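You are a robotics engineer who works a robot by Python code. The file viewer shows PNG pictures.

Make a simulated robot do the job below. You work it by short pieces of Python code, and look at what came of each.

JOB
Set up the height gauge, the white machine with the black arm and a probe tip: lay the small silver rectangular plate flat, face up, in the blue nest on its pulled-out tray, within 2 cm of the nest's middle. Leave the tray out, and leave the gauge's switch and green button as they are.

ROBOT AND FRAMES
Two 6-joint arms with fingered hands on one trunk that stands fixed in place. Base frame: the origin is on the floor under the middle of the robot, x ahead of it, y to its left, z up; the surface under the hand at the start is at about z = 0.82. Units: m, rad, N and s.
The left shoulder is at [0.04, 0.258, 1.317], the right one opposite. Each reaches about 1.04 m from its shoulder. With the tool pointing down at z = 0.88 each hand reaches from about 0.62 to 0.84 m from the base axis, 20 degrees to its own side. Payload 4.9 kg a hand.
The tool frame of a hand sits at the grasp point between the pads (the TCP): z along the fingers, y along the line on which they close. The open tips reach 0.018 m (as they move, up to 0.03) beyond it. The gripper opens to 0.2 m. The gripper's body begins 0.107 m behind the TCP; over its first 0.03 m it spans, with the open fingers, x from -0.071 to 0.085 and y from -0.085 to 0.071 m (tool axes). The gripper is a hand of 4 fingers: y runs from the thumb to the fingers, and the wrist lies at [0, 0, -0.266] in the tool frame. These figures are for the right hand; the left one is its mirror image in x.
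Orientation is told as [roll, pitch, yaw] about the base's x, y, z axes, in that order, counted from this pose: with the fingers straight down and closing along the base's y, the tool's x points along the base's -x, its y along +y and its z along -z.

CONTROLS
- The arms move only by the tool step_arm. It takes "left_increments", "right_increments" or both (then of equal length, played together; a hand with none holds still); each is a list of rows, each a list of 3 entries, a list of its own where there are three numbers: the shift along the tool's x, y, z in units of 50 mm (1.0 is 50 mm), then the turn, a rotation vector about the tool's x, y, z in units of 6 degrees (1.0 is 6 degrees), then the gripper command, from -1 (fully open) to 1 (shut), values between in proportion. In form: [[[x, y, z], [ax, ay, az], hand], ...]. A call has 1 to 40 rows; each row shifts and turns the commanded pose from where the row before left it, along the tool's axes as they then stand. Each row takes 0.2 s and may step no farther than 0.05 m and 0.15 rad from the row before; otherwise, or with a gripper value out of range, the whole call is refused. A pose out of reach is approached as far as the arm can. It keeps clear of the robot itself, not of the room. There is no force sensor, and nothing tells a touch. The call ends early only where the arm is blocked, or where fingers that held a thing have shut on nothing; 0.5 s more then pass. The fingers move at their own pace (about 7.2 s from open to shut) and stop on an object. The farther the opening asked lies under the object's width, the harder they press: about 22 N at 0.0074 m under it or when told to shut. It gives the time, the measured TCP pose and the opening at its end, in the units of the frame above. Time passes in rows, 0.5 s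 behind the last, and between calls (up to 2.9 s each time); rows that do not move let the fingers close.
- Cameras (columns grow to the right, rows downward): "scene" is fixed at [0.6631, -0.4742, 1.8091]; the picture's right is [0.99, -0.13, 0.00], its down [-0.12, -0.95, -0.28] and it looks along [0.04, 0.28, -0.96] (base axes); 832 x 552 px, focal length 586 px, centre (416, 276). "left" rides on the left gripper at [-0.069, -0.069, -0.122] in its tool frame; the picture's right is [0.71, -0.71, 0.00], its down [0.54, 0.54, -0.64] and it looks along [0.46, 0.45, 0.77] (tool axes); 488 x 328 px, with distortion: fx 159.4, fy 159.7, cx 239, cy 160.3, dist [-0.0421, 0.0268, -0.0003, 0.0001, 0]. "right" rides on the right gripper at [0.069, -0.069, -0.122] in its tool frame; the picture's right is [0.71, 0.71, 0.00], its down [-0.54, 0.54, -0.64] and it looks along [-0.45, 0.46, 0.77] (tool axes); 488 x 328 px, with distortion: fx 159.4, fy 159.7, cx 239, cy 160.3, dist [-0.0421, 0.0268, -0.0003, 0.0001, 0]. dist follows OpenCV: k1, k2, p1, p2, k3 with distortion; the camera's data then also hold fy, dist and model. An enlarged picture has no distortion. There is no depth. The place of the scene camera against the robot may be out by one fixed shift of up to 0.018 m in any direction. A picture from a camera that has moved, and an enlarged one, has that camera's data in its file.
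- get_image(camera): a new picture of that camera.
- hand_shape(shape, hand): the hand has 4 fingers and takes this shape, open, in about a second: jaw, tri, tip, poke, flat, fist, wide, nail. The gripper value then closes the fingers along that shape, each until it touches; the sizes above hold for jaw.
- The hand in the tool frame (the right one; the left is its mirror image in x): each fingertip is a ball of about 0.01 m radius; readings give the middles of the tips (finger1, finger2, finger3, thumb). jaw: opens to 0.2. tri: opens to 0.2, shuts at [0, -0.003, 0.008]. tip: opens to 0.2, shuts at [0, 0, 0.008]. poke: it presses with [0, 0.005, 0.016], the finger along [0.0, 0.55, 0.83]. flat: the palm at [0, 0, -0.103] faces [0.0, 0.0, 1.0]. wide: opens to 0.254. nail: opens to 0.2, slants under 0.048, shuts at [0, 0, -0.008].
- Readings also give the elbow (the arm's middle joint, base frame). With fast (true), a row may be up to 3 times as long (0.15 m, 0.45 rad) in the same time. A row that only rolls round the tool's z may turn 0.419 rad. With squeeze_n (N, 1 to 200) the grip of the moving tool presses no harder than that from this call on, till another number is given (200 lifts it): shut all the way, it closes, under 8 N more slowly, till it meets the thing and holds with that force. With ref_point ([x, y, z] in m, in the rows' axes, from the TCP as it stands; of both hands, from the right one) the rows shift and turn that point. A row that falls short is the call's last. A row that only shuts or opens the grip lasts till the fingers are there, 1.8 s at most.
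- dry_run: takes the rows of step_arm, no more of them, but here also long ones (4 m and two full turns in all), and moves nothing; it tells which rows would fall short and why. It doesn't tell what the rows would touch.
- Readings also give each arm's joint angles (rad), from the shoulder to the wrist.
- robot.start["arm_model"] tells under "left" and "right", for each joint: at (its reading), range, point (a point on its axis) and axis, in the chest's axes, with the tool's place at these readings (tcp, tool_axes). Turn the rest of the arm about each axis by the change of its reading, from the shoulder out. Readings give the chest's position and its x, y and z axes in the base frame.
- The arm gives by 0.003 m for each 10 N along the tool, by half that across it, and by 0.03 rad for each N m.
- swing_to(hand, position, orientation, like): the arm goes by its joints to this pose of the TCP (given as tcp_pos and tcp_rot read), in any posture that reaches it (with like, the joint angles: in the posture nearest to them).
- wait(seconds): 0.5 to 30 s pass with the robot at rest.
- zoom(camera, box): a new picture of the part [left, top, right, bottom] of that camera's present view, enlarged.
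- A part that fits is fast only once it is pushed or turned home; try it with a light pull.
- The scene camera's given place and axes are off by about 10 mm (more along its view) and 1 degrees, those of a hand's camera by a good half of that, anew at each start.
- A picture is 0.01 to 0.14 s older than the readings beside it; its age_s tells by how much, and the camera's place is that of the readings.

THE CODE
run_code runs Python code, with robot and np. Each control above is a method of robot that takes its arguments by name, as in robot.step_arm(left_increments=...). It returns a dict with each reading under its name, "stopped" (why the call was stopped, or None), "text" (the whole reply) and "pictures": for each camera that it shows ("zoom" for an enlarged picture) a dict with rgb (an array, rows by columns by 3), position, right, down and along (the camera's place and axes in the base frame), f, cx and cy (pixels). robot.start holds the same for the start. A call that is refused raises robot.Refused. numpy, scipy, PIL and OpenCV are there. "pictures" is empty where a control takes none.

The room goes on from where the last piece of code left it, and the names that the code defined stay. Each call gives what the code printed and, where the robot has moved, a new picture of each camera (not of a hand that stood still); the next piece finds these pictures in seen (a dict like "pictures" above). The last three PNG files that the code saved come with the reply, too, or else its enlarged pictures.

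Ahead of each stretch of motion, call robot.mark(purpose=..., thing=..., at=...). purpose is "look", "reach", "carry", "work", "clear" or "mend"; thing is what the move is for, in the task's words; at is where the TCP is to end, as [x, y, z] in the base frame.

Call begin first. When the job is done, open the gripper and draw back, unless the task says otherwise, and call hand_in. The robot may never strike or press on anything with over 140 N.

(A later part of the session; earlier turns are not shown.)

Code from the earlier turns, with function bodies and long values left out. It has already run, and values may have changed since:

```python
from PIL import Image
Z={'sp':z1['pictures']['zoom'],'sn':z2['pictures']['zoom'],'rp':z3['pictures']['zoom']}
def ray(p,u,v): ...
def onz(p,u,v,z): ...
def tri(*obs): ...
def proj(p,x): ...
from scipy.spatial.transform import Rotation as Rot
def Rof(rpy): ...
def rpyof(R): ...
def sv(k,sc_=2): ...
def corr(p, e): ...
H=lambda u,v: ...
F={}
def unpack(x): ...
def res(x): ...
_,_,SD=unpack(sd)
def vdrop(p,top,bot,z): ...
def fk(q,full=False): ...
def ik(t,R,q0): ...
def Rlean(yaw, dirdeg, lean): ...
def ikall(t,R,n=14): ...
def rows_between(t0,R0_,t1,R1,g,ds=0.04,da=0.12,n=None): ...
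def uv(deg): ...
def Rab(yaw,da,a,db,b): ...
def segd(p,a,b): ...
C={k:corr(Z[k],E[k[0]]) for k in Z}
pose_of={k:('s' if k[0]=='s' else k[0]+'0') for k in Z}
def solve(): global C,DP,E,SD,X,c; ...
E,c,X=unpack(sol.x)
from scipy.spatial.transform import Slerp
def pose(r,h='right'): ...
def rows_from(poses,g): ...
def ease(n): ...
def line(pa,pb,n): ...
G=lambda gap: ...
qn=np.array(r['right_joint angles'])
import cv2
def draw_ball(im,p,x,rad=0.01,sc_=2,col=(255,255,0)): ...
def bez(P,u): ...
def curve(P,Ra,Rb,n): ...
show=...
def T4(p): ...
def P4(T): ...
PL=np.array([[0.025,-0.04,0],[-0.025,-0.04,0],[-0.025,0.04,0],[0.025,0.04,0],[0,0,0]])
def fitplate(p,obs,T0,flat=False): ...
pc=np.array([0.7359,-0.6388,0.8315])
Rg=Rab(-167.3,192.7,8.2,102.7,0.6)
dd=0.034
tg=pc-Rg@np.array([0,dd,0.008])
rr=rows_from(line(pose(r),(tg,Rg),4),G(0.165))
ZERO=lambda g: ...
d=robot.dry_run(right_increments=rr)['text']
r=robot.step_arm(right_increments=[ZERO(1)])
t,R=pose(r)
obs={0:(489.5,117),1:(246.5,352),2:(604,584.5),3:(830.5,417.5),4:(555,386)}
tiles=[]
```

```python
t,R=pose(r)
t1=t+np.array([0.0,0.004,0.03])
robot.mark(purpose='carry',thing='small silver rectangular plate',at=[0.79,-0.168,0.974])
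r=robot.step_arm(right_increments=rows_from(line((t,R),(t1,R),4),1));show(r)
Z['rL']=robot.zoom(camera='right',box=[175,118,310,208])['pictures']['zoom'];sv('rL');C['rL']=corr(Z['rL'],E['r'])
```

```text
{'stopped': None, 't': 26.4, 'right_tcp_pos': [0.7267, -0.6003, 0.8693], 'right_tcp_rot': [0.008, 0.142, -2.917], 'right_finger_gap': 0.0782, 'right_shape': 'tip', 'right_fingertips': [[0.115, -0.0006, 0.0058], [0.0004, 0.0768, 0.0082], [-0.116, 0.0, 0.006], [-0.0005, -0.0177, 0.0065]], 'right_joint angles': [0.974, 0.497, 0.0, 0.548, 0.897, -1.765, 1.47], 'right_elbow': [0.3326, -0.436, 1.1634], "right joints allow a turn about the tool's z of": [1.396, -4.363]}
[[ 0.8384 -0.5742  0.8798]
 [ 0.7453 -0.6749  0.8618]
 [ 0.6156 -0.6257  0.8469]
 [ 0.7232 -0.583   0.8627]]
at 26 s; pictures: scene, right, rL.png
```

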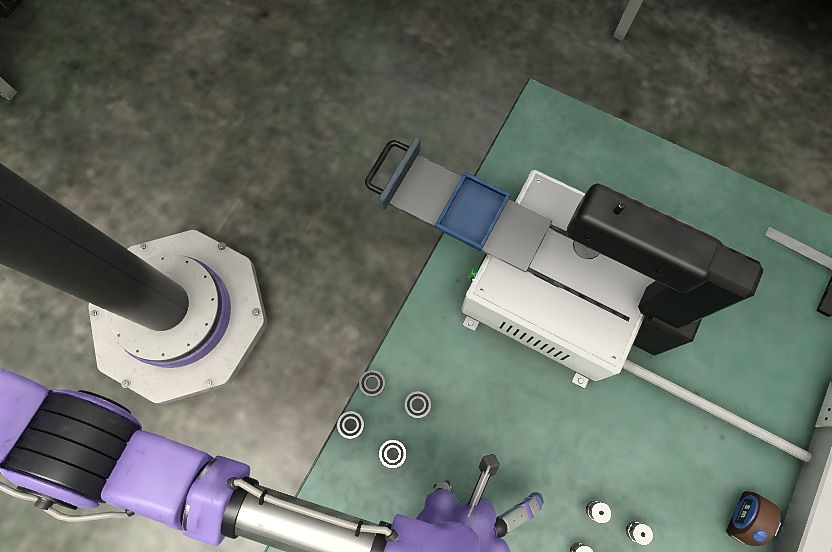

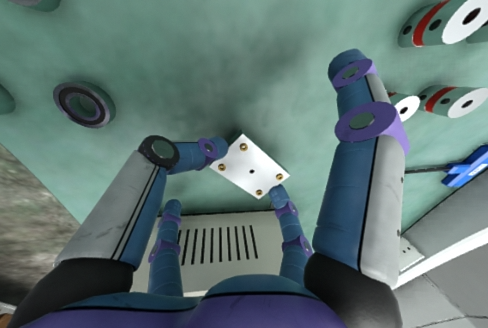

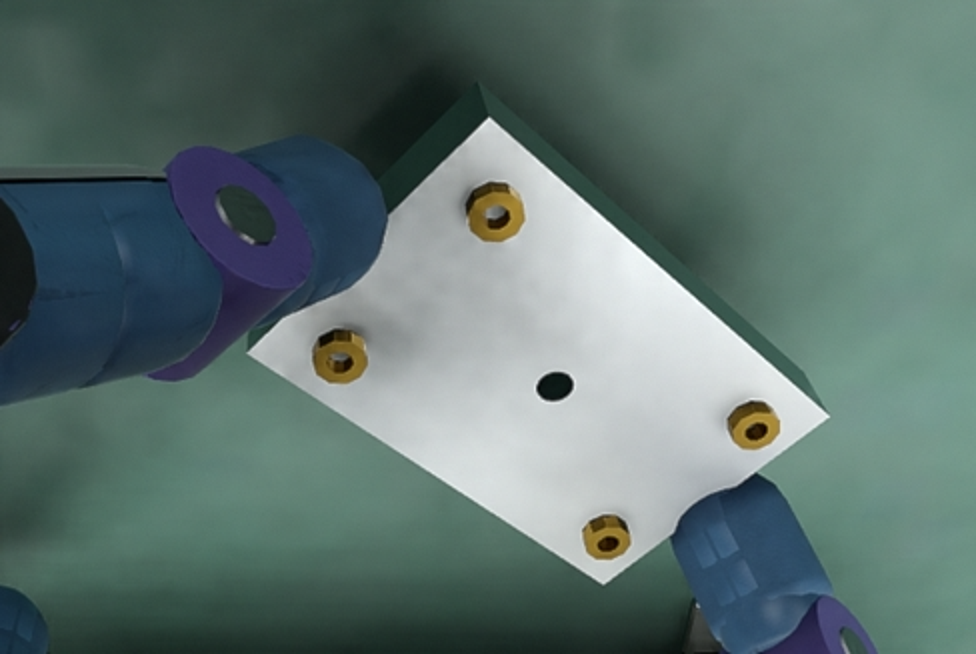

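```python
g=robot.get_image(camera='right');print({k:v for k,v in g.items() if k not in('pictures',)})
print(np.abs(g['pictures']['right']['rgb'].astype(float)-seen['right']['rgb']).mean())
inn=np.array([onz(C['sn2'],*q,0.9573) for q in [(371,54),(632,182),(464,503),(200,367)]]);nc=inn.mean(0);print('nest',nc,X['n0'],X['n1'],X['n3'])
Rn=Rab(-35.3,-35.3,3,234.7,0.5)
tn=np.array([nc[0],nc[1],0.9985])-Rn@np.array([0,0.029,0.006]);print(tn)
t,R=pose(r)
n=22;Pb=[t,[0.72,-0.57,1.03],[0.70,-0.33,1.04],tn]
sl=Slerp([0,1],Rot.from_matrix([R,Rn]))
path=[(bez(Pb,u),sl(min(u,1)).as_matrix()) for u in ease(n)]
q=np.array(r['right_joint angles'])
feat=np.array(r['right_fingertips']+[[0.146,0,-0.014],[-0.146,0,-0.014],[0,0.115,-0.06],[0.069,-0.069,-0.122],[0,0.029,0.022]])
def gauge_clear(x):
    a=(x-nc)@uv(-35.3);b=(x-nc)@uv(54.7);p=np.array([a,b,x[2]])
    boxes=[([0.055,-0.118,0.8],[0.30,0.118,0.94]),([0.133,-0.032,1.08],[0.36,0.032,1.17]),([0.146,-0.022,1.02],[0.19,0.022,1.1]),([-0.13,-0.051,0.93],[0.117,0.051,0.958]),([-0.17,-0.061,0.92],[-0.122,0.061,0.976])]
    return min(np.linalg.norm(np.maximum(0,np.maximum(np.array(lo)-p,p-np.array(hi)))) for lo,hi in boxes)
for tt,RR in path:
    q,e=ik(tt,RR,q);print(tt.round(3),q.round(2),round(e,4),np.array([gauge_clear(tt+RR@f) for f in feat]).round(3))
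rr=rows_from(path,1);print(max(np.linalg.norm(x[0]) for x in rr),max(np.linalg.norm(x[1]) for x in rr)*np.radians(6))
```

```text
{'stopped': None, 'text': 'taken', 'taken': ''}
1.580965530454485
nest [ 0.8061 -0.1445  0.9573] [ 0.8023 -0.0818  0.959 ] [ 0.8665 -0.1287  0.959 ] [ 0.744  -0.164   0.9589]
[ 0.7895 -0.1683  1.0042]
[ 0.727 -0.6    0.869] [ 0.97  0.5   0.    0.56  0.9  -1.77  1.47] 0.0 [0.214 0.35  0.385 0.288 0.194 0.409 0.383 0.223 0.317]
[ 0.726 -0.598  0.879] [ 0.96  0.5   0.    0.59  0.93 -1.81  1.45] 0.0 [0.209 0.346 0.387 0.287 0.188 0.412 0.377 0.225 0.315]
[ 0.726 -0.595  0.891] [ 0.95  0.51  0.    0.63  0.96 -1.86  1.43] 0.0 [0.202 0.34  0.389 0.285 0.18  0.415 0.37  0.228 0.31 ]
[ 0.725 -0.589  0.905] [ 0.95  0.51  0.    0.68  1.   -1.92  1.4 ] 0.0 [0.193 0.33  0.389 0.282 0.169 0.417 0.359 0.231 0.304]
[ 0.724 -0.581  0.921] [ 0.94  0.51  0.    0.74  1.05 -2.    1.37] 0.0 [0.182 0.318 0.388 0.278 0.158 0.417 0.345 0.235 0.296]
[ 0.723 -0.569  0.937] [ 0.93  0.5   0.    0.79  1.1  -2.08  1.33] 0.0 [0.169 0.302 0.384 0.271 0.146 0.415 0.329 0.239 0.284]
[ 0.722 -0.555  0.953] [ 0.93  0.49  0.    0.85  1.15 -2.16  1.3 ] 0.0 [0.155 0.283 0.377 0.261 0.134 0.408 0.309 0.242 0.27 ]
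[ 0.721 -0.537  0.968] [ 0.92  0.48  0.    0.9   1.2  -2.25  1.26] 0.0 [0.142 0.26  0.365 0.25  0.124 0.398 0.287 0.245 0.252]
[ 0.72  -0.515  0.981] [ 0.92  0.46  0.    0.96  1.26 -2.34  1.23] 0.0 [0.129 0.235 0.349 0.237 0.116 0.383 0.262 0.247 0.232]
[ 0.72  -0.49   0.993] [ 0.92  0.43  0.    1.    1.31 -2.43  1.19] 0.0 [0.117 0.207 0.329 0.221 0.11  0.363 0.235 0.247 0.21 ]
[ 0.721 -0.463  1.003] [ 0.92  0.39  0.    1.04  1.36 -2.52  1.16] 0.0 [0.107 0.178 0.305 0.204 0.106 0.338 0.209 0.248 0.186]
[ 0.722 -0.434  1.01 ] [ 0.93  0.34  0.    1.07  1.39 -2.6   1.12] 0.0 [0.098 0.149 0.276 0.185 0.106 0.309 0.184 0.248 0.16 ]
[ 0.725 -0.403  1.016] [ 0.94  0.29  0.    1.08  1.42 -2.67  1.08] 0.0 [0.097 0.121 0.244 0.164 0.116 0.275 0.164 0.248 0.134]
[ 0.728 -0.371  1.019] [ 0.95  0.23  0.    1.09  1.43 -2.73  1.02] 0.0 [0.106 0.096 0.21  0.143 0.111 0.239 0.13  0.248 0.109]
[ 0.733 -0.34   1.021] [ 0.96  0.18  0.    1.07  1.4  -2.75  0.93] 0.0 [0.099 0.08  0.174 0.122 0.103 0.201 0.089 0.244 0.085]
[ 0.739 -0.309  1.021] [ 0.98  0.12  0.    1.04  1.35 -2.74  0.82] 0.0 [0.086 0.075 0.138 0.104 0.087 0.163 0.057 0.229 0.067]
[ 0.746 -0.28   1.02 ] [ 1.01  0.07  0.    1.    1.27 -2.7   0.68] 0.0 [0.074 0.062 0.105 0.091 0.074 0.128 0.049 0.216 0.06 ]
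[ 0.754 -0.253  1.018] [ 1.04  0.02  0.    0.94  1.18 -2.64  0.54] 0.0 [0.058 0.053 0.078 0.084 0.066 0.1   0.067 0.204 0.056]
[ 0.762 -0.23   1.015] [ 1.07 -0.02  0.    0.86  1.09 -2.56  0.39] 0.0 [0.047 0.05  0.063 0.079 0.062 0.082 0.085 0.193 0.039]
[ 0.77  -0.209  1.012] [ 1.11 -0.05  0.    0.78  1.   -2.48  0.25] 0.0 [0.04  0.047 0.059 0.062 0.058 0.078 0.101 0.184 0.032]
[ 0.778 -0.192  1.009] [ 1.16 -0.08  0.    0.68  0.92 -2.39  0.13] 0.0 [0.035 0.044 0.042 0.049 0.055 0.049 0.113 0.177 0.029]
[ 0.784 -0.178  1.006] [ 1.21 -0.1   0.    0.58  0.85 -2.3   0.02] 0.0 [0.032 0.041 0.036 0.042 0.052 0.026 0.112 0.172 0.027]
[ 0.79  -0.168  1.004] [ 1.26 -0.11  0.    0.48  0.8  -2.22 -0.06] 0.0 [0.029 0.039 0.034 0.04  0.05  0.012 0.113 0.169 0.025]
0.639811483013657 0.13835935191922014
at 26 s; pictures: none, as the robot has not moved
```

```python
path=[(bez(Pb,u),sl(min(u,1)).as_matrix()) for u in ease(24)];rr=rows_from(path,1)
d=robot.dry_run(right_increments=rr)['text'];print(d)
if 'fall short' not in d:
    robot.mark(purpose='carry',thing='small silver rectangular plate',at=[0.79,-0.168,0.974])
    r=robot.step_arm(right_increments=rr);show(r)
    Z['rM']=robot.zoom(camera='right',box=[175,105,325,206])['pictures']['zoom'];sv('rM');C['rM']=corr(Z['rM'],E['r'])
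    Z['sM']=robot.zoom(camera='scene',box=[350,120,620,300])['pictures']['zoom'];sv('sM',1);C['sM']=corr(Z['sM'],E['s'])
```

```text
every row is in reach
right fingertips at the last pose, as now bent (base frame): [[0.696, -0.101, 1.004], [0.833, -0.106, 0.997], [0.884, -0.235, 0.992], [0.779, -0.183, 0.998]]
{'stopped': None, 't': 31.7, 'right_tcp_pos': [0.7883, -0.1681, 1.0043], 'right_tcp_rot': [0.007, 0.051, -0.62], 'right_finger_gap': 0.0774, 'right_shape': 'tip', 'right_fingertips': [[0.115, -0.0006, 0.0058], [-0.0003, 0.0746, 0.0079], [-0.1152, 0.0004, 0.0073], [0.0006, -0.0194, 0.0069]], 'right_joint angles': [1.264, -0.108, 0.0, 0.473, 0.791, -2.213, -0.061], 'right_elbow': [0.4029, -0.2178, 1.236], "right joints allow a turn about the tool's z of": [2.967, -2.793]}
[[ 0.6943 -0.1017  1.0044]
 [ 0.8316 -0.1073  0.9969]
 [ 0.8819 -0.2344  0.9911]
 [ 0.7763 -0.1833  0.9973]]
at 32 s; pictures: scene, right, rM.png, sM.png
```

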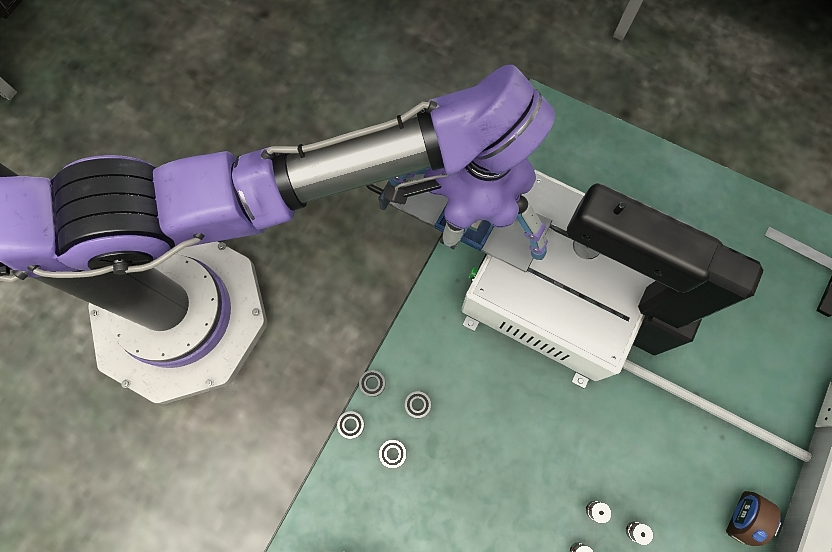

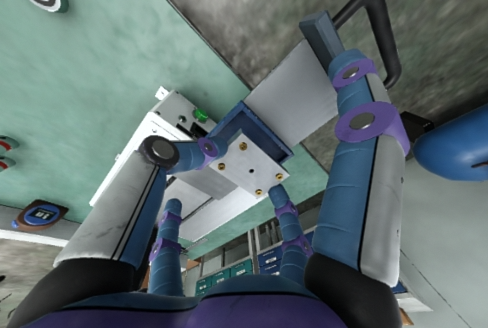

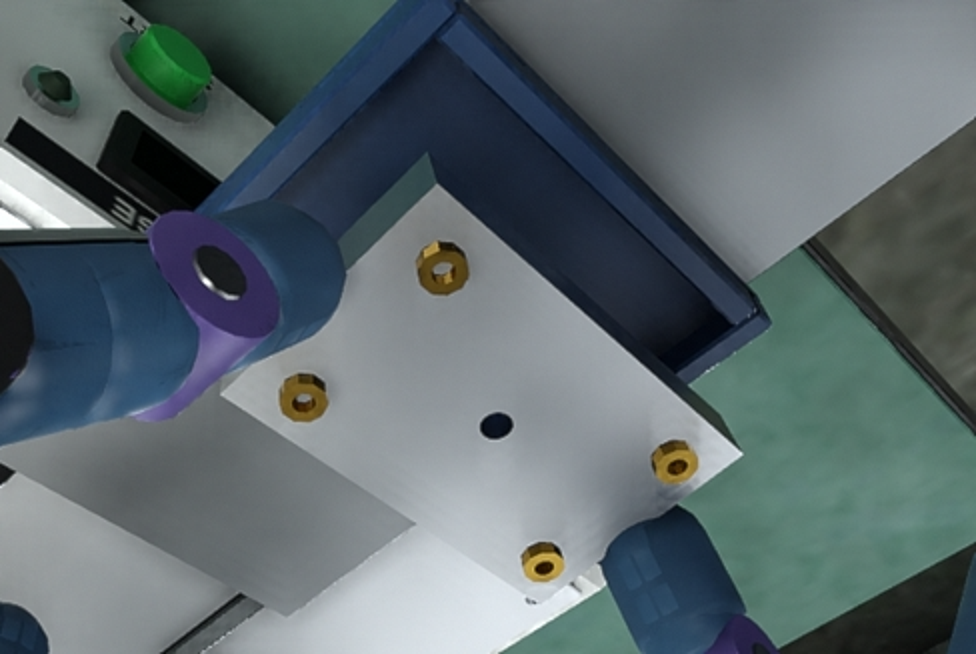

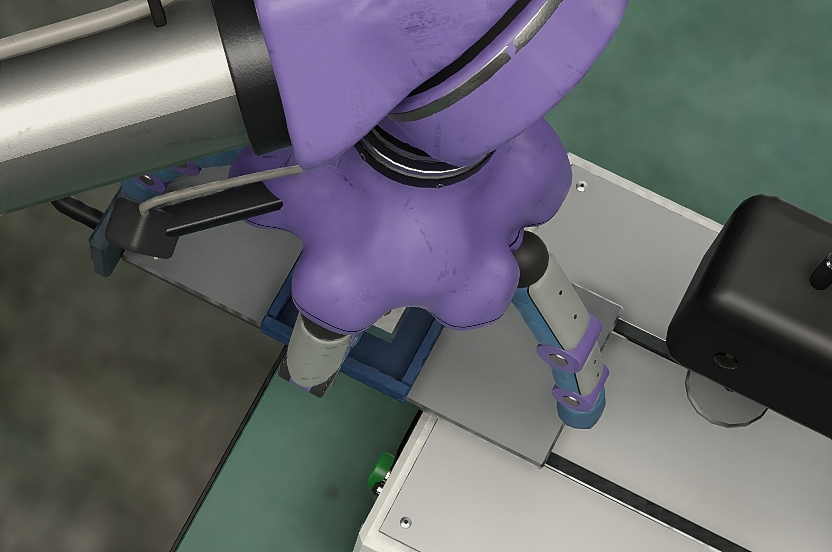

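```python
t,R=pose(r)
obs={0:(437.5,183),1:(220.5,393),3:(743,453),4:(496.5,425.5)}
x,Rp,e=fitplate(C['rM'],obs,(t+R@np.array([0,0.029,0.006]),R@Rot.from_rotvec([0,-0.14,0]).as_matrix()))
print(x,np.degrees(rpyof(Rp)),e,'in tool',R.T@(x-t),np.degrees(Rot.from_matrix(R.T@Rp).as_rotvec()))
p_in,R_in=R.T@(x-t),R.T@Rp
for k in inn: print('inner',k,2*proj(C['rM'],k))
for n_ in ('n0','n3','t1','s0'): print(n_,2*proj(C['rM'],X[n_]))
for z in (0.955,0.957,0.959):
    a=onz(C['rM'],*H(438,37),z);b=onz(C['rM'],*H(735,325),z);print(z,a,b,np.linalg.norm(a-b),np.degrees(np.arctan2(*(b-a)[1::-1])))
print(tri((C['rM'],*H(438,37)),(C['sn2'],200,367)),tri((C['rM'],*H(735,325)),(C['sn2'],371,54)),tri((C['rM'],*H(286,616)),(C['sn'],664,313)))
Z['rN']=robot.zoom(camera='right',box=[150,0,410,175])['pictures']['zoom'];C['rN']=corr(Z['rN'],E['r'])
im=np.array(Image.fromarray(Z['rN']['rgb']).resize((976,Z['rN']['rgb'].shape[0]*2),Image.BICUBIC))
cv2.polylines(im,[np.array([2*proj(C['rN'],k) for k in inn]).round().astype(np.int32)],True,(255,255,0),1,cv2.LINE_AA)
pan=[nc+uv(144.7)*a+uv(54.7)*b+[0,0,0.975-nc[2]] for a,b in ((0.1225,-0.06),(0.1305,-0.06),(0.1305,0.06),(0.1225,0.06))]
cv2.polylines(im,[np.array([2*proj(C['rN'],k) for k in pan]).round().astype(np.int32)],True,(255,0,0),1,cv2.LINE_AA)
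Image.fromarray(im).save('rN.png')
```

```text
[ 0.8053 -0.1445  0.9974] [  0.0991  -5.1294 -35.7685] 0.27048391428368745 in tool [-0.0005  0.029   0.0071] [ 0.3062 -8.0525  0.2101]
inner [ 0.8038 -0.0876  0.9573] [741.9317 316.4903]
inner [ 0.8596 -0.1278  0.9573] [499.3725 487.0784]
inner [ 0.8081 -0.2014  0.9573] [191.1054 273.1672]
inner [ 0.7528 -0.1609  0.9573] [441.9967  30.1375]
n0 [773.4661 318.3757]
n3 [433.4189 -21.1697]
t1 [285.6927 612.4387]
s0 [535.7579 595.7502]
0.955 [ 0.7549 -0.1611  0.955 ] [ 0.8077 -0.087   0.955 ] 0.09093131217316563 54.50248007445158
0.957 [ 0.7542 -0.1613  0.957 ] [ 0.8064 -0.0881  0.957 ] 0.08988045373774295 54.50248007445158
0.959 [ 0.7534 -0.1616  0.959 ] [ 0.805  -0.0893  0.959 ] 0.08882959530232028 54.502480074451576
(array([ 0.7526, -0.162 ,  0.9607]), [0.0002, 0.0002]) (array([ 0.8032, -0.0903,  0.9618]), [0.0005, 0.0005]) (array([ 0.9248, -0.1738,  0.9483]), [0.0004, 0.0004])
at 32 s; pictures: rN.png
```

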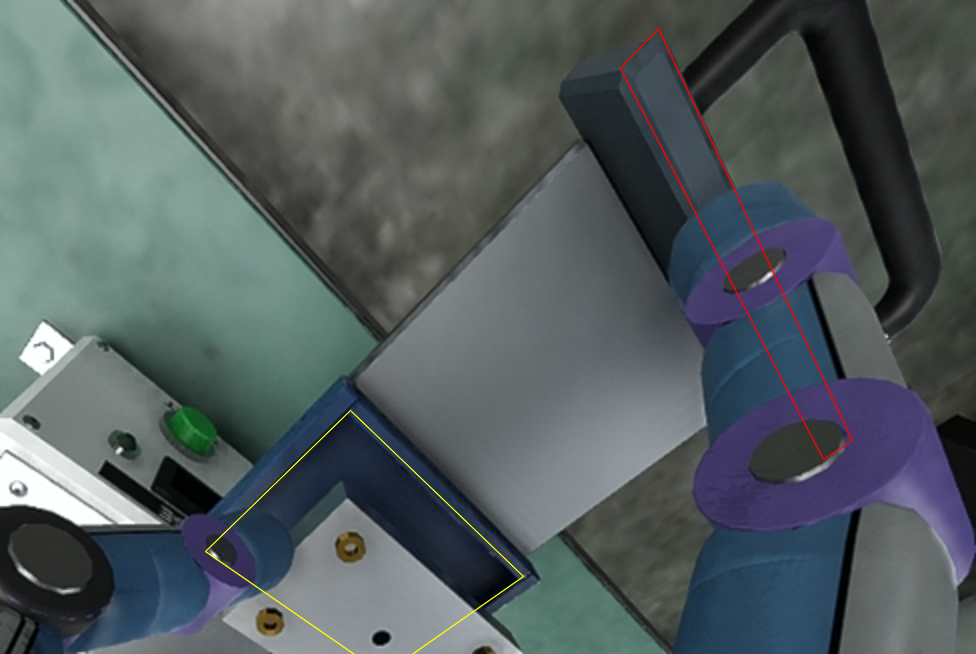

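```python
pose_of['rM']='r4';pose_of['rN']='r4';pose_of['sn2']='s'
F['s1'].append(('rN',H(17,488)));F['f0'].append(('rN',H(43,351)));F['t1'].append(('rM',H(286,616)))
F['ni0']=[('rM',H(438,37)),('sn2',(200,367))];F['ni1']=[('rM',H(735,325)),('sn2',(371,54))]
F['t2']=[('rN',H(582,144)),('sn',(104,253))]
solve()
for n_ in ('ni0','ni1','n0','t0','t1','t2','s1','pl4'): print(n_,X[n_],SD[n_])
x,Rp,e=fitplate(C['rM'],obs,(t+R@p_in,R@R_in));print('plate',x,np.degrees(rpyof(Rp)))
zr=np.mean([X['ni0'][2],X['ni1'][2],X['n0'][2],X['t1'][2]+0.0105,X['t2'][2]+0.0105])
inn=np.array([onz(C['sn2'],*q,zr) for q in [(371,54),(632,182),(464,503),(200,367)]]);nc=inn.mean(0);print('nest',nc,'panel face',(X['t2']-nc)@uv(144.6),'tray end',(X['t1']-nc)@uv(-35.4))
p_in=R.T@(x-t);R_in=R.T@Rp;print(p_in)
qn=np.array(r['right_joint angles']);tips=np.array(r['right_fingertips'])
for a,b in ((3,0.5),(3.5,0.5),(4,0.5),(4,1),(4.5,1),(4.5,1.5),(5,1.5),(5,2),(6,3)):
    Rn=Rab(-35.2,-35.4,a,234.6,b);tn=nc+uv(-35.4)*0.0045+[0,0,0.0085]-Rn@p_in
    q,e=ik(tn,Rn,qn);f1=tn+Rn@tips[0];f3=tn+Rn@tips[2]
    print(a,b,q[3].round(3),round(e,4),'f1',round((f1-nc)@uv(144.6),4),f1[2].round(4),'f3 z',f3[2].round(4))
```

```text
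{'s': array([ 0.0124,  0.0069,  0.018 ,  0.0014, -0.0005, -0.002 ]), 'r': array([ 0.0059, -0.0036, -0.0047, -0.0017,  0.0026,  0.0049]), 'l': array([ 0.0005, -0.0018, -0.0067,  0.0025, -0.0047, -0.0037])} {'l0': array([ 0.    , -0.    , -0.0001,  0.    , -0.0001, -0.0001]), 'r0': array([ 0.0001, -0.0003,  0.0002,  0.0001, -0.0014,  0.0005]), 'r1': array([-0.0001,  0.0002, -0.0001, -0.0008,  0.001 , -0.0039]), 'r2': array([ 0.0001, -0.0001, -0.    ,  0.    ,  0.0002,  0.0003]), 'r3': array([ 0.0001, -0.0001,  0.    ,  0.0003,  0.0003, -0.0002]), 'r4': array([-0.0002,  0.0002, -0.0001,  0.0002, -0.0003,  0.0015]), 's': array([0., 0., 0., 0., 0., 0.])} [ 0.2446  0.0518 -0.1184  0.1432  0.1445 -0.0004] 1.0584294991798462 12.151866670273932
ni0 [ 0.747  -0.17    0.9835] [0.0106 0.0111 0.0317]
ni1 [ 0.8006 -0.0954  0.9746] [0.002  0.0047 0.0107]
n0 [ 0.8018 -0.0818  0.9601] [0.0009 0.0012 0.0031]
t0 [ 0.8704 -0.2495  0.9502] [0.0011 0.0011 0.0031]
t1 [ 0.924  -0.1742  0.9502] [0.0013 0.0011 0.0031]
t2 [ 0.6802 -0.0929  0.8984] [0.0009 0.0101 0.024 ]
s1 [ 0.8013 -0.2679  0.9414] [0.0008 0.0007 0.0027]
pl4 [ 0.7746 -0.5553  0.8375] [0.0008 0.0006 0.0028]
plate [ 0.8058 -0.145   0.9991] [  0.1333  -5.0284 -35.894 ]
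nest [ 0.8056 -0.1441  0.9576] panel face 0.13192573902490093 tray end 0.11389166443585365
[-0.0011  0.0289  0.0054]
3 0.5 0.382 0.0 f1 0.1113 0.9715 f3 z 0.9579
3.5 0.5 0.333 0.0 f1 0.1113 0.9725 f3 z 0.9569
4 0.5 0.261 0.0 f1 0.1112 0.9735 f3 z 0.9559
4 1 0.325 0.0 f1 0.1112 0.9732 f3 z 0.9557
4.5 1 0.244 0.0 f1 0.1112 0.9742 f3 z 0.9547
4.5 1.5 0.315 0.0 f1 0.1112 0.974 f3 z 0.9545
5 1.5 0.219 0.0 f1 0.1111 0.975 f3 z 0.9535
5 2 0.303 0.0 f1 0.1111 0.9747 f3 z 0.9532
6 3 0.275 0.0 f1 0.1109 0.9762 f3 z 0.9508
at 32 s; pictures: none, as the robot has not moved
```

```python
E_use=np.array([0.0062,-0.0048,-0.0037,-0.0022,0.0024,0.0037])
t,R=pose(r);p_in=np.array([-0.0005,0.029,0.0071]);nc=np.array([0.8061,-0.1445,0.957])
us,ul=uv(-35.4),uv(54.6)
pf=nc+us*0.0063+ul*0.0007;pf[2]=0.9645
Rn=Rab(-35.15,-35.4,3.8,234.6,0.9);tf=pf-Rn@p_in
print(tf,ik(tf,Rn,qn))
rr=rows_from(curve([t,tf+[0,0,0.022],tf+[0,0,0.008]],R,Rn,6),1)
d=robot.dry_run(right_increments=rr+rows_from(line((tf+[0,0,0.008],Rn),(tf-[0,0,0.002],Rn),3),1))['text'];print(d)
def look(name,box=[175,100,325,201]):
    Z[name]=robot.zoom(camera='right',box=box)['pictures']['zoom'];sv(name);C[name]=corr(Z[name],E_use)
if 'fall short' not in d:
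    robot.mark(purpose='carry',thing='small silver rectangular plate',at=tf.tolist())
    r=robot.step_arm(right_increments=rr);show(r);look('rO',[175,108,325,209]);look('rP',[270,10,420,111])
```

```text
[ 0.7948 -0.1714  0.9712] (array([ 1.3639, -0.0953,  0.    ,  0.1959,  0.673 , -1.9536, -0.2257]), np.float64(1.2271078519051486e-10))
every row is in reach
right fingertips at the last pose, as now bent (base frame): [[0.702, -0.105, 0.971], [0.839, -0.109, 0.963], [0.89, -0.237, 0.955], [0.785, -0.186, 0.962]]
{'stopped': None, 't': 33.3, 'right_tcp_pos': [0.7956, -0.1713, 0.9792], 'right_tcp_rot': [0.021, 0.06, -0.613], 'right_finger_gap': 0.0774, 'right_shape': 'tip', 'right_fingertips': [[0.115, -0.0006, 0.0058], [-0.0003, 0.0746, 0.0079], [-0.1152, 0.0004, 0.0073], [0.0006, -0.0194, 0.0069]], 'right_joint angles': [1.316, -0.096, 0.0, 0.309, 0.712, -2.039, -0.18], 'right_elbow': [0.4091, -0.2232, 1.2518], "right joints allow a turn about the tool's z of": [3.142, -2.793]}
[[ 0.7011 -0.1054  0.9803]
 [ 0.8385 -0.1101  0.9729]
 [ 0.8896 -0.2368  0.965 ]
 [ 0.7837 -0.1864  0.9719]]
at 33 s; pictures: scene, right, rO.png, rP.png
```

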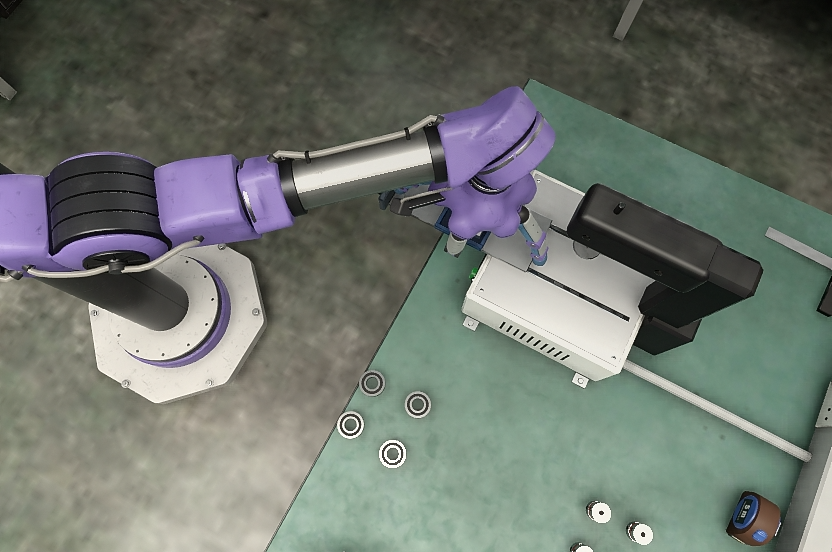

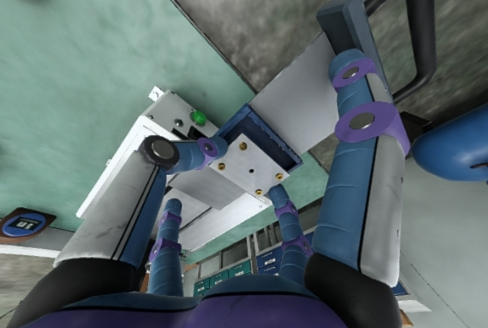

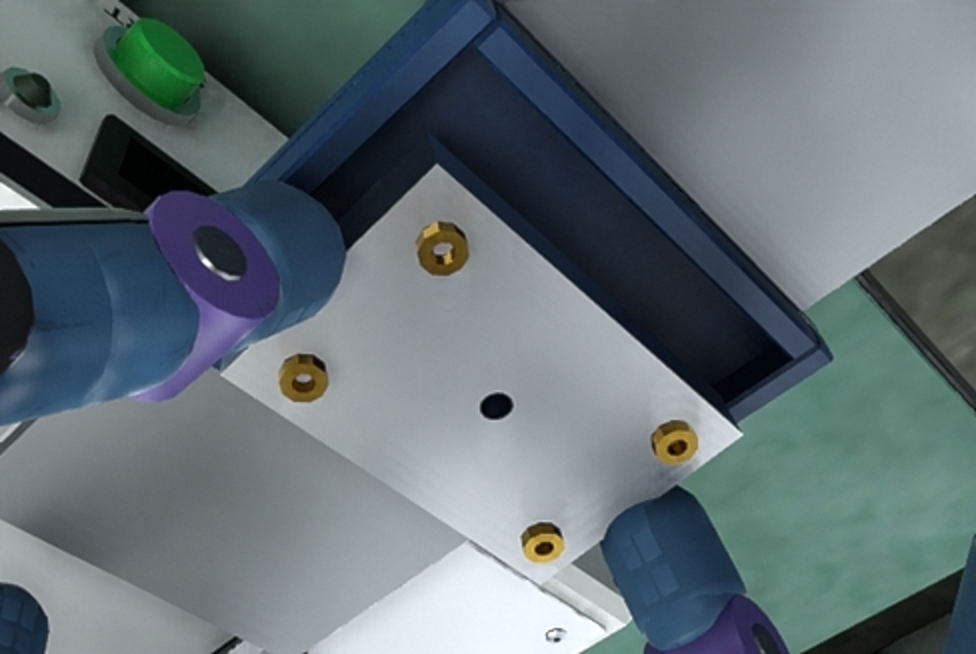

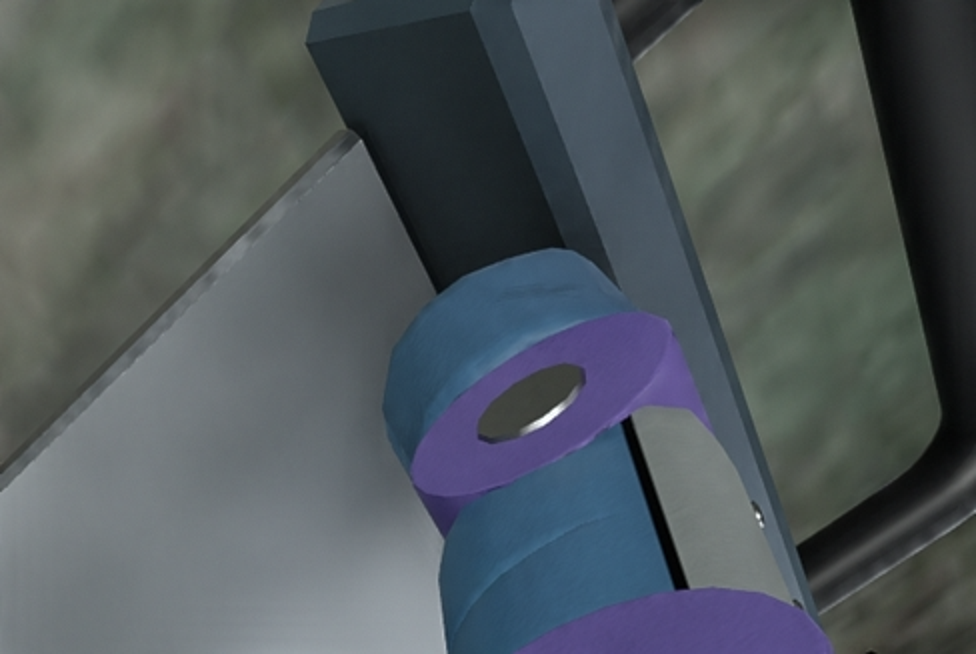

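```python
t,R=pose(r)
obs={0:(437.5,163.5),1:(220.5,373.5),3:(743,433.5),4:(496.5,406)}
def gaps(k,obs,ca,cb):
    x,Rp,e=fitplate(C[k],obs,(t+R@p_in,R@R_in));print('plate',x,np.degrees(rpyof(Rp)),e,R.T@(x-t))
    bot=np.array([x+Rp@(PL[i]+[0,0,0.012]) for i in range(4)]);print('bottom z',bot[:,2])
    for z in (0.956,0.958,0.960):
        a=onz(C[k],*H(*ca),z);b=onz(C[k],*H(*cb),z);L=np.linalg.norm(b-a);el=(b-a)/L;es=np.array([el[1],-el[0],0])
        print(z,'L',round(L,4),round(np.degrees(np.arctan2(el[1],el[0])),2),'along',(bot-a)@el,'across',(bot-a)@es)
gaps('rO',obs,(472,44),(794,358))
C['rM']=corr(Z['rM'],E_use)
print(tri((C['rO'],*H(472,44)),(C['rM'],*H(438,37))),tri((C['rO'],*H(794,358)),(C['rM'],*H(735,325))),tri((C['rO'],*H(833,358)),(C['rM'],*H(772,323))))
for z in (0.9465,0.9485): print('panel face',(onz(C['rP'],*H(360,140),z)-nc)@us,(onz(C['rP'],*H(437,293),z)-nc)@us)
xx=onz(C['rP'],*H(360,140),0.9475);o,dv=ray(C['rP'],*H(565,245));print('panel edge',o+dv*((xx-o)@us)/(dv@us),'f1 s',(t+R@tips[0]-nc)@us)
```

```text
plate [ 0.8111 -0.1462  0.9739] [  0.9907  -4.682  -35.3872] 0.2704869384245967 [0.0015 0.0293 0.0061]
bottom z [0.9592 0.9633 0.9646 0.9605]
0.956 L 0.0917 54.73 along [0.0041 0.004  0.084  0.0841] across [0.0137 0.0635 0.0636 0.0138]
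0.958 L 0.0904 54.73 along [0.0049 0.0048 0.0848 0.0849] across [0.0141 0.064  0.064  0.0142]
0.96 L 0.0892 54.73 along [0.0056 0.0055 0.0855 0.0856] across [0.0145 0.0644 0.0644 0.0146]
(array([ 0.7489, -0.1631,  0.9714]), [0.0, 0.0]) (array([ 0.7971, -0.0956,  0.9707]), [0.0001, 0.0001]) (array([ 0.7958, -0.0887,  0.9708]), [0.0001, 0.0001])
panel face -0.11980643686784521 -0.12005033522087316
panel face -0.11909080545356193 -0.11933159795747965
panel edge [ 0.6896 -0.1022  0.9799] f1 s -0.10817196927377348
at 33 s; pictures: none, as the robot has not moved
```

```python
t,R=pose(r)
r=robot.step_arm(right_increments=rows_from(line((t,R),(t+us*0.001,R),3),1),squeeze_n=6);show(r);look('rQ',[175,108,325,209]);look('rR',[270,10,420,111])
```

```text
{'stopped': None, 't': 34.4, 'right_tcp_pos': [0.7951, -0.1726, 0.9793], 'right_tcp_rot': [0.016, 0.066, -0.613], 'right_finger_gap': 0.0761, 'right_shape': 'tip', 'right_fingertips': [[0.115, -0.0006, 0.0058], [0.0008, 0.0753, 0.0078], [-0.1152, 0.0004, 0.0073], [-0.0001, -0.0183, 0.0075]], 'right_joint angles': [1.361, -0.094, 0.0, 0.223, 0.691, -1.988, -0.208], 'right_elbow': [0.4097, -0.2241, 1.2694], "right joints allow a turn about the tool's z of": [3.142, -2.793]}
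[[ 0.7006 -0.1068  0.9811]
 [ 0.8375 -0.1102  0.9728]
 [ 0.889  -0.238   0.9644]
 [ 0.7843 -0.1872  0.9715]]
at 34 s; pictures: scene, rQ.png, rR.png
```

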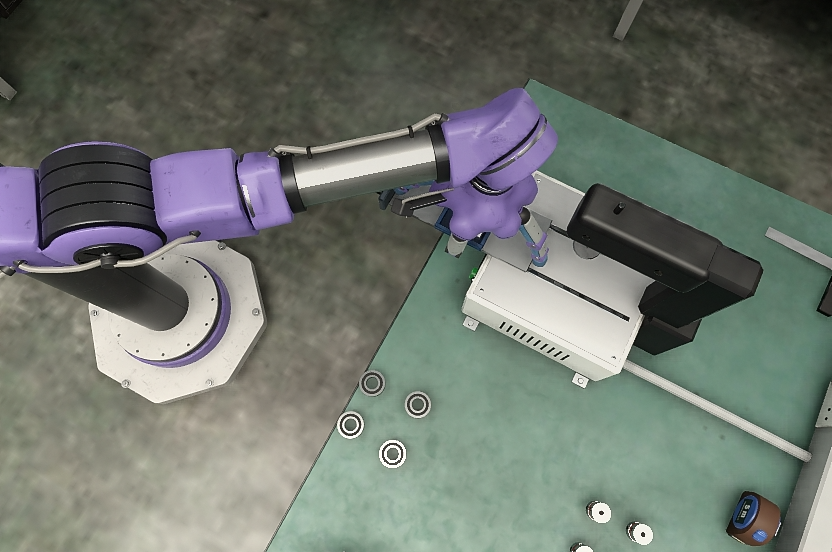

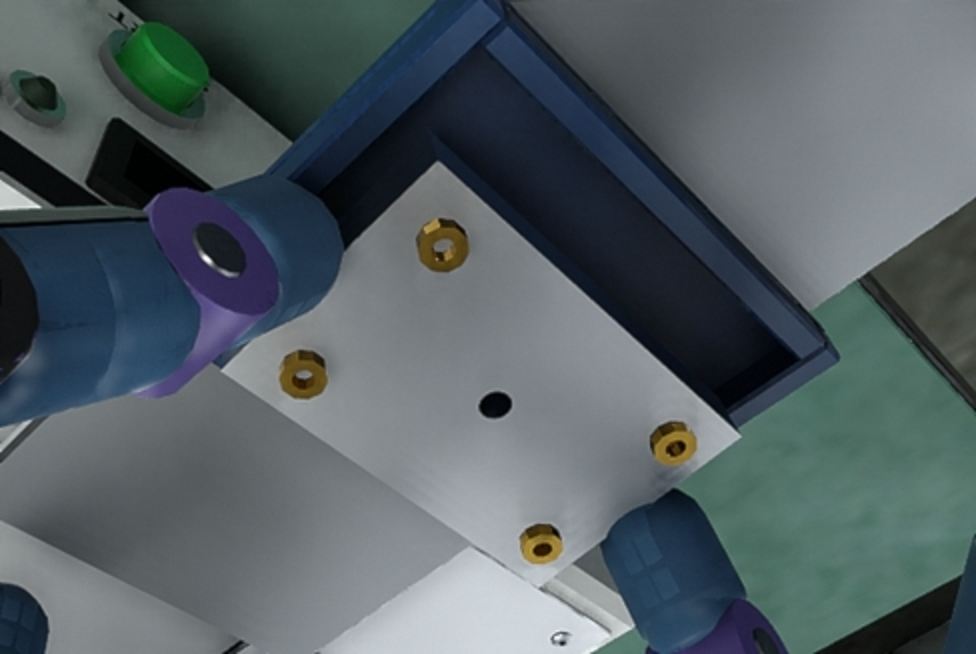

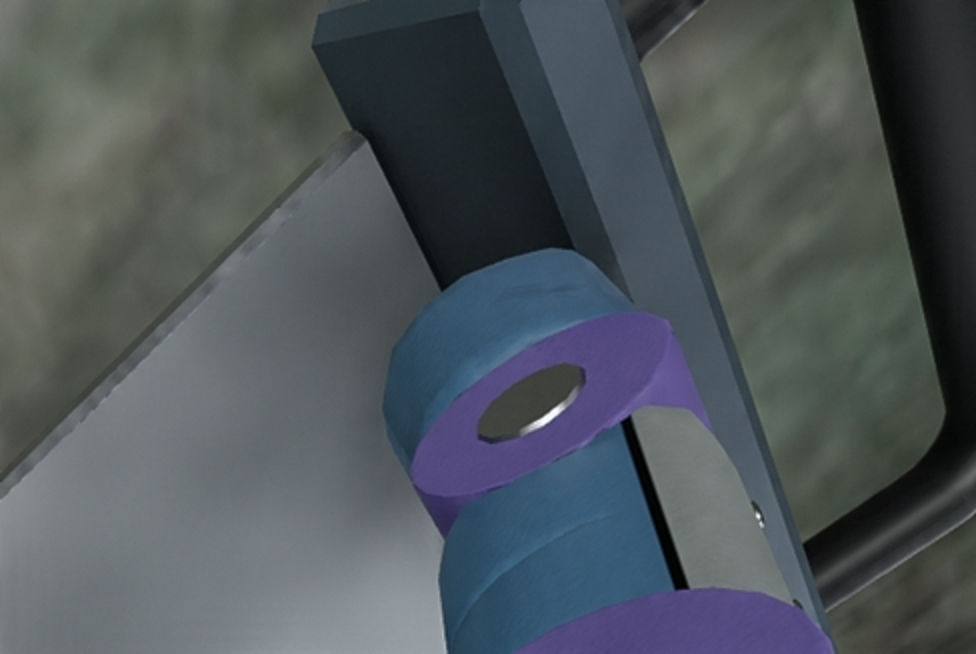

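```python
t,R=pose(r)
pnow=t+R@p_in
R2=Rot.from_rotvec(uv(-35.4+90)*np.radians(-0.35)+uv(234.6+90)*np.radians(0.1)).as_matrix()@R
t2=pnow+[0,0,-0.0065]-R2@p_in
rr=rows_from(line((t,R),(t2,R2),4),1)
d=robot.dry_run(right_increments=rr)['text'];print(d)
if 'fall short' not in d:
    robot.mark(purpose='carry',thing='small silver rectangular plate',at=t2.tolist())
    r=robot.step_arm(right_increments=rr);show(r);look('rS',[175,108,325,209]);look('rT',[270,10,420,111])
    Z['sS']=robot.zoom(camera='scene',box=[425,195,560,285])['pictures']['zoom'];sv('sS',1)
```

```text
every row is in reach
right fingertips at the last pose, as now bent (base frame): [[0.703, -0.106, 0.974], [0.84, -0.109, 0.966], [0.891, -0.237, 0.959], [0.786, -0.187, 0.964]]
{'stopped': None, 't': 35.5, 'right_tcp_pos': [0.7965, -0.1732, 0.9784], 'right_tcp_rot': [0.016, 0.057, -0.616], 'right_finger_gap': 0.0761, 'right_shape': 'tip', 'right_fingertips': [[0.115, -0.0006, 0.0058], [-0.001, 0.0775, 0.0079], [-0.1152, 0.0004, 0.0073], [0.0009, -0.0181, 0.008]], 'right_joint angles': [1.346, -0.096, 0.0, 0.248, 0.684, -1.991, -0.204], 'right_elbow': [0.4117, -0.2236, 1.2641], "right joints allow a turn about the tool's z of": [3.142, -2.793]}
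[[ 0.7022 -0.1071  0.9792]
 [ 0.8419 -0.1102  0.9717]
 [ 0.8903 -0.239   0.9646]
 [ 0.785  -0.1871  0.9702]]
at 35 s; pictures: scene, rS.png, rT.png, sS.png
```

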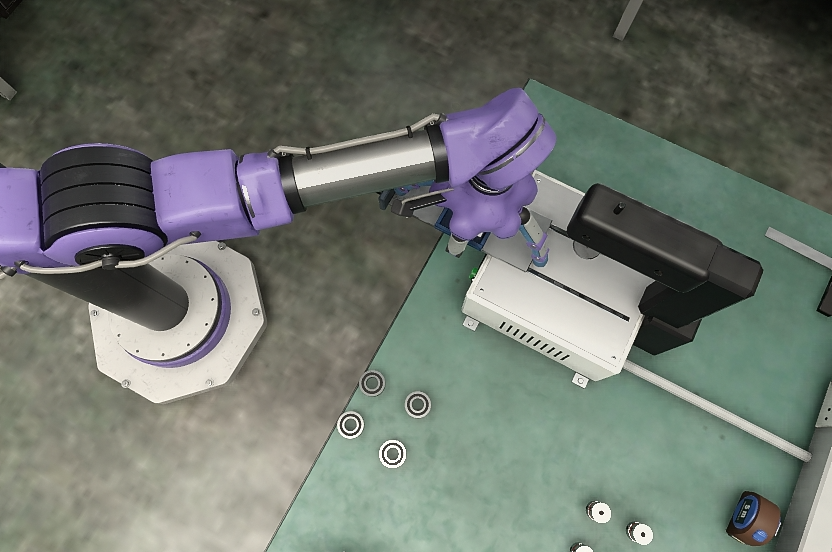

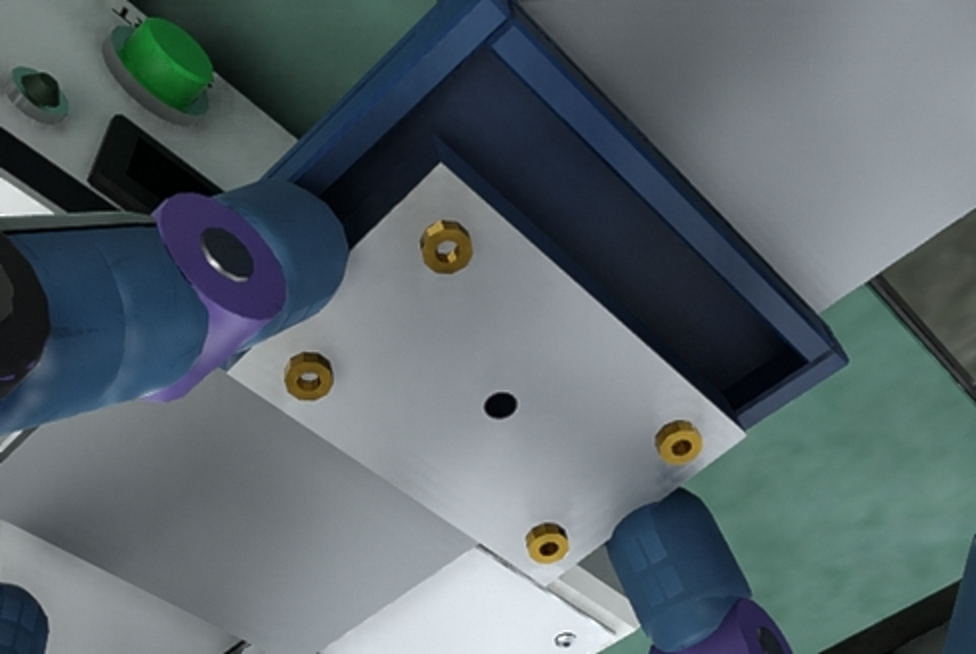

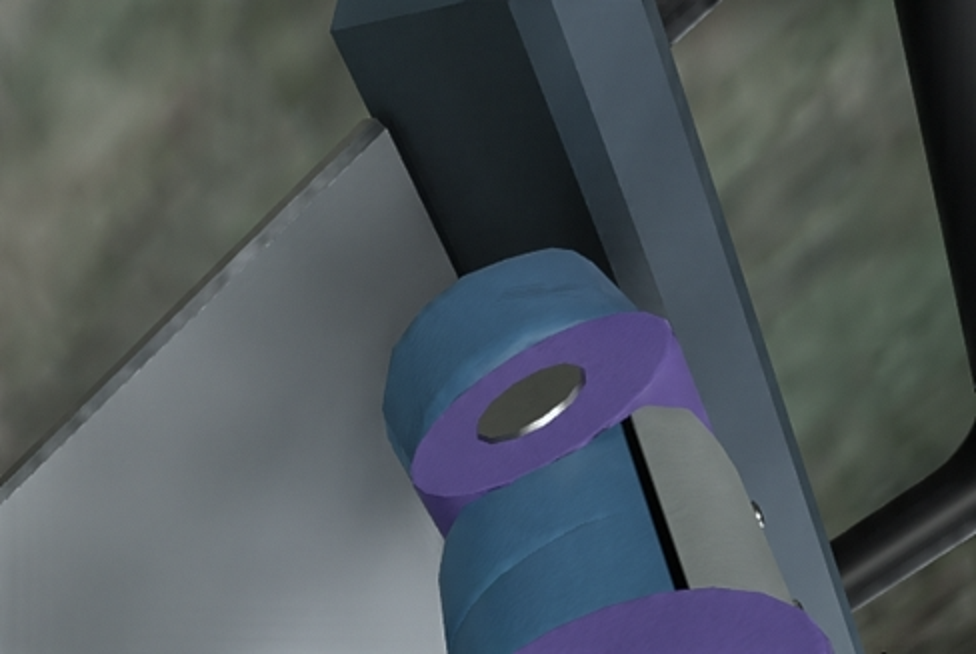

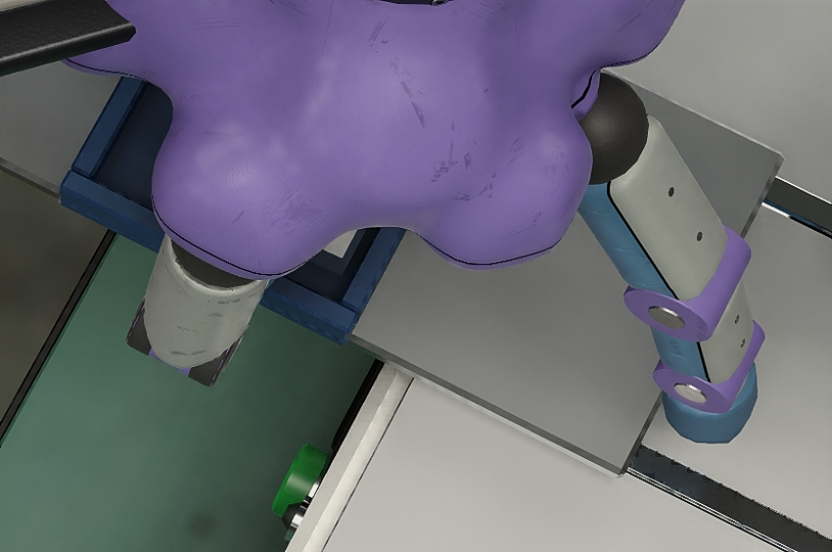

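```python
print(r['text'])
t,R=pose(r)
gaps('rS',{0:(441.5,162),1:(226.5,372),3:(747.5,433.5),4:(501,405)},(488,45),(808,362))
gaps('rQ',{0:(438.5,160),1:(221,369),3:(741.5,435),4:(495,404.5)},(482,46),(801,360))
print(fk(np.array(r['right_joint angles']))[0],fk(np.array([1.361,-0.094,0.0,0.223,0.691,-1.988,-0.208]))[0],fk(np.array([1.316,-0.096,0.0,0.309,0.712,-2.039,-0.18]))[0])
```

```text
t: 35.5
left_tcp_pos: [0.7891, 0.1589, 1.2295]
left_tcp_rot: [-0.039, -0.015, -0.134]
left_finger_gap: 0.1997
left_shape: jaw
left_fingertips: [[-0.1099, -0.0006, 0.0082], [0.0002, 0.1096, 0.0076], [0.1099, 0.0001, 0.0085], [0.0005, -0.1096, 0.0077]]
left_joint angles: [1.702, -0.115, 0.0, 0.197, 2.281, 2.412, -2.492]
left_elbow: [0.4061, 0.216, 1.4017]
right_tcp_pos: [0.7965, -0.1732, 0.9784]
right_tcp_rot: [0.016, 0.057, -0.616]
right_finger_gap: 0.0761
right_shape: tip
right_fingertips: [[0.115, -0.0006, 0.0058], [-0.001, 0.0775, 0.0079], [-0.1152, 0.0004, 0.0073], [0.0009, -0.0181, 0.008]]
right_joint angles: [1.346, -0.096, 0.0, 0.248, 0.684, -1.991, -0.204]
right_elbow: [0.4117, -0.2236, 1.2641]
right joints allow a turn about the tool's z of: [3.142, -2.793]
chest position: [-0.0011, 0.0005, 1.3175]
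chest axes: [[1.0, -0.0001, 0.0005], [0.0001, 1.0, 0.0], [-0.0005, 0.0, 1.0]]
plate [ 0.8113 -0.1472  0.9714] [  1.5447  -5.0805 -35.265 ] 0.20120125635304476 [0.0026 0.0296 0.0077]
bottom z [0.9561 0.9606 0.9627 0.9583]
0.956 L 0.0913 54.55 along [0.004  0.0041 0.0841 0.0839] across [0.0155 0.0653 0.0649 0.0151]
0.958 L 0.09 54.55 along [0.0047 0.0049 0.0849 0.0847] across [0.0159 0.0657 0.0653 0.0155]
0.96 L 0.0888 54.55 along [0.0055 0.0057 0.0856 0.0855] across [0.0163 0.0661 0.0657 0.0159]
plate [ 0.8102 -0.1489  0.9729] [  1.7089  -4.7454 -35.8695] 0.2301086014607847 [0.0025 0.0276 0.0061]
bottom z [0.9577 0.9618 0.9642 0.96  ]
0.956 L 0.0915 54.62 along [0.0033 0.0029 0.0828 0.0833] across [0.0146 0.0644 0.0649 0.0151]
0.958 L 0.0903 54.62 along [0.0041 0.0037 0.0836 0.084 ] across [0.015  0.0648 0.0653 0.0155]
0.96 L 0.0891 54.62 along [0.0048 0.0044 0.0844 0.0848] across [0.0154 0.0652 0.0657 0.0159]
[ 0.7974 -0.1727  0.978 ] [ 0.7957 -0.1724  0.9797] [ 0.7958 -0.1719  0.9795]
at 35 s; pictures: none, as the robot has not moved
```

```python
t,R=pose(r)
robot.mark(purpose='carry',thing='small silver rectangular plate',at=t.tolist())
r=robot.step_arm(right_increments=rows_from(line((t,R),(t+[0,0,0.002],R),2),1));show(r);print(r['chest position'],r['chest axes'],r['left_tcp_pos'])
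look('rU',[175,108,325,209]);look('rV',[270,10,420,111])
Z['sU']=robot.zoom(camera='scene',box=[425,195,560,285])['pictures']['zoom'];sv('sU',1)
```

```text
{'stopped': None, 't': 36.1, 'right_tcp_pos': [0.7962, -0.1722, 0.9762], 'right_tcp_rot': [0.016, 0.057, -0.616], 'right_finger_gap': 0.0761, 'right_shape': 'tip', 'right_fingertips': [[0.115, -0.0006, 0.0058], [-0.001, 0.0775, 0.0079], [-0.1152, 0.0004, 0.0073], [0.0009, -0.0181, 0.008]], 'right_joint angles': [1.363, -0.096, 0.0, 0.215, 0.674, -1.969, -0.216], 'right_elbow': [0.4095, -0.2218, 1.2736], "right joints allow a turn about the tool's z of": [3.142, -2.793]}
[[ 0.7019 -0.1061  0.977 ]
 [ 0.8416 -0.1092  0.9695]
 [ 0.89   -0.238   0.9624]
 [ 0.7847 -0.1861  0.968 ]]
[-0.0008, 0.0004, 1.3175] [[1.0, 0.0, 0.0002], [0.0, 1.0, 0.0], [-0.0002, 0.0, 1.0]] [0.7894, 0.1589, 1.2293]
at 36 s; pictures: scene, rU.png, rV.png, sU.png
```

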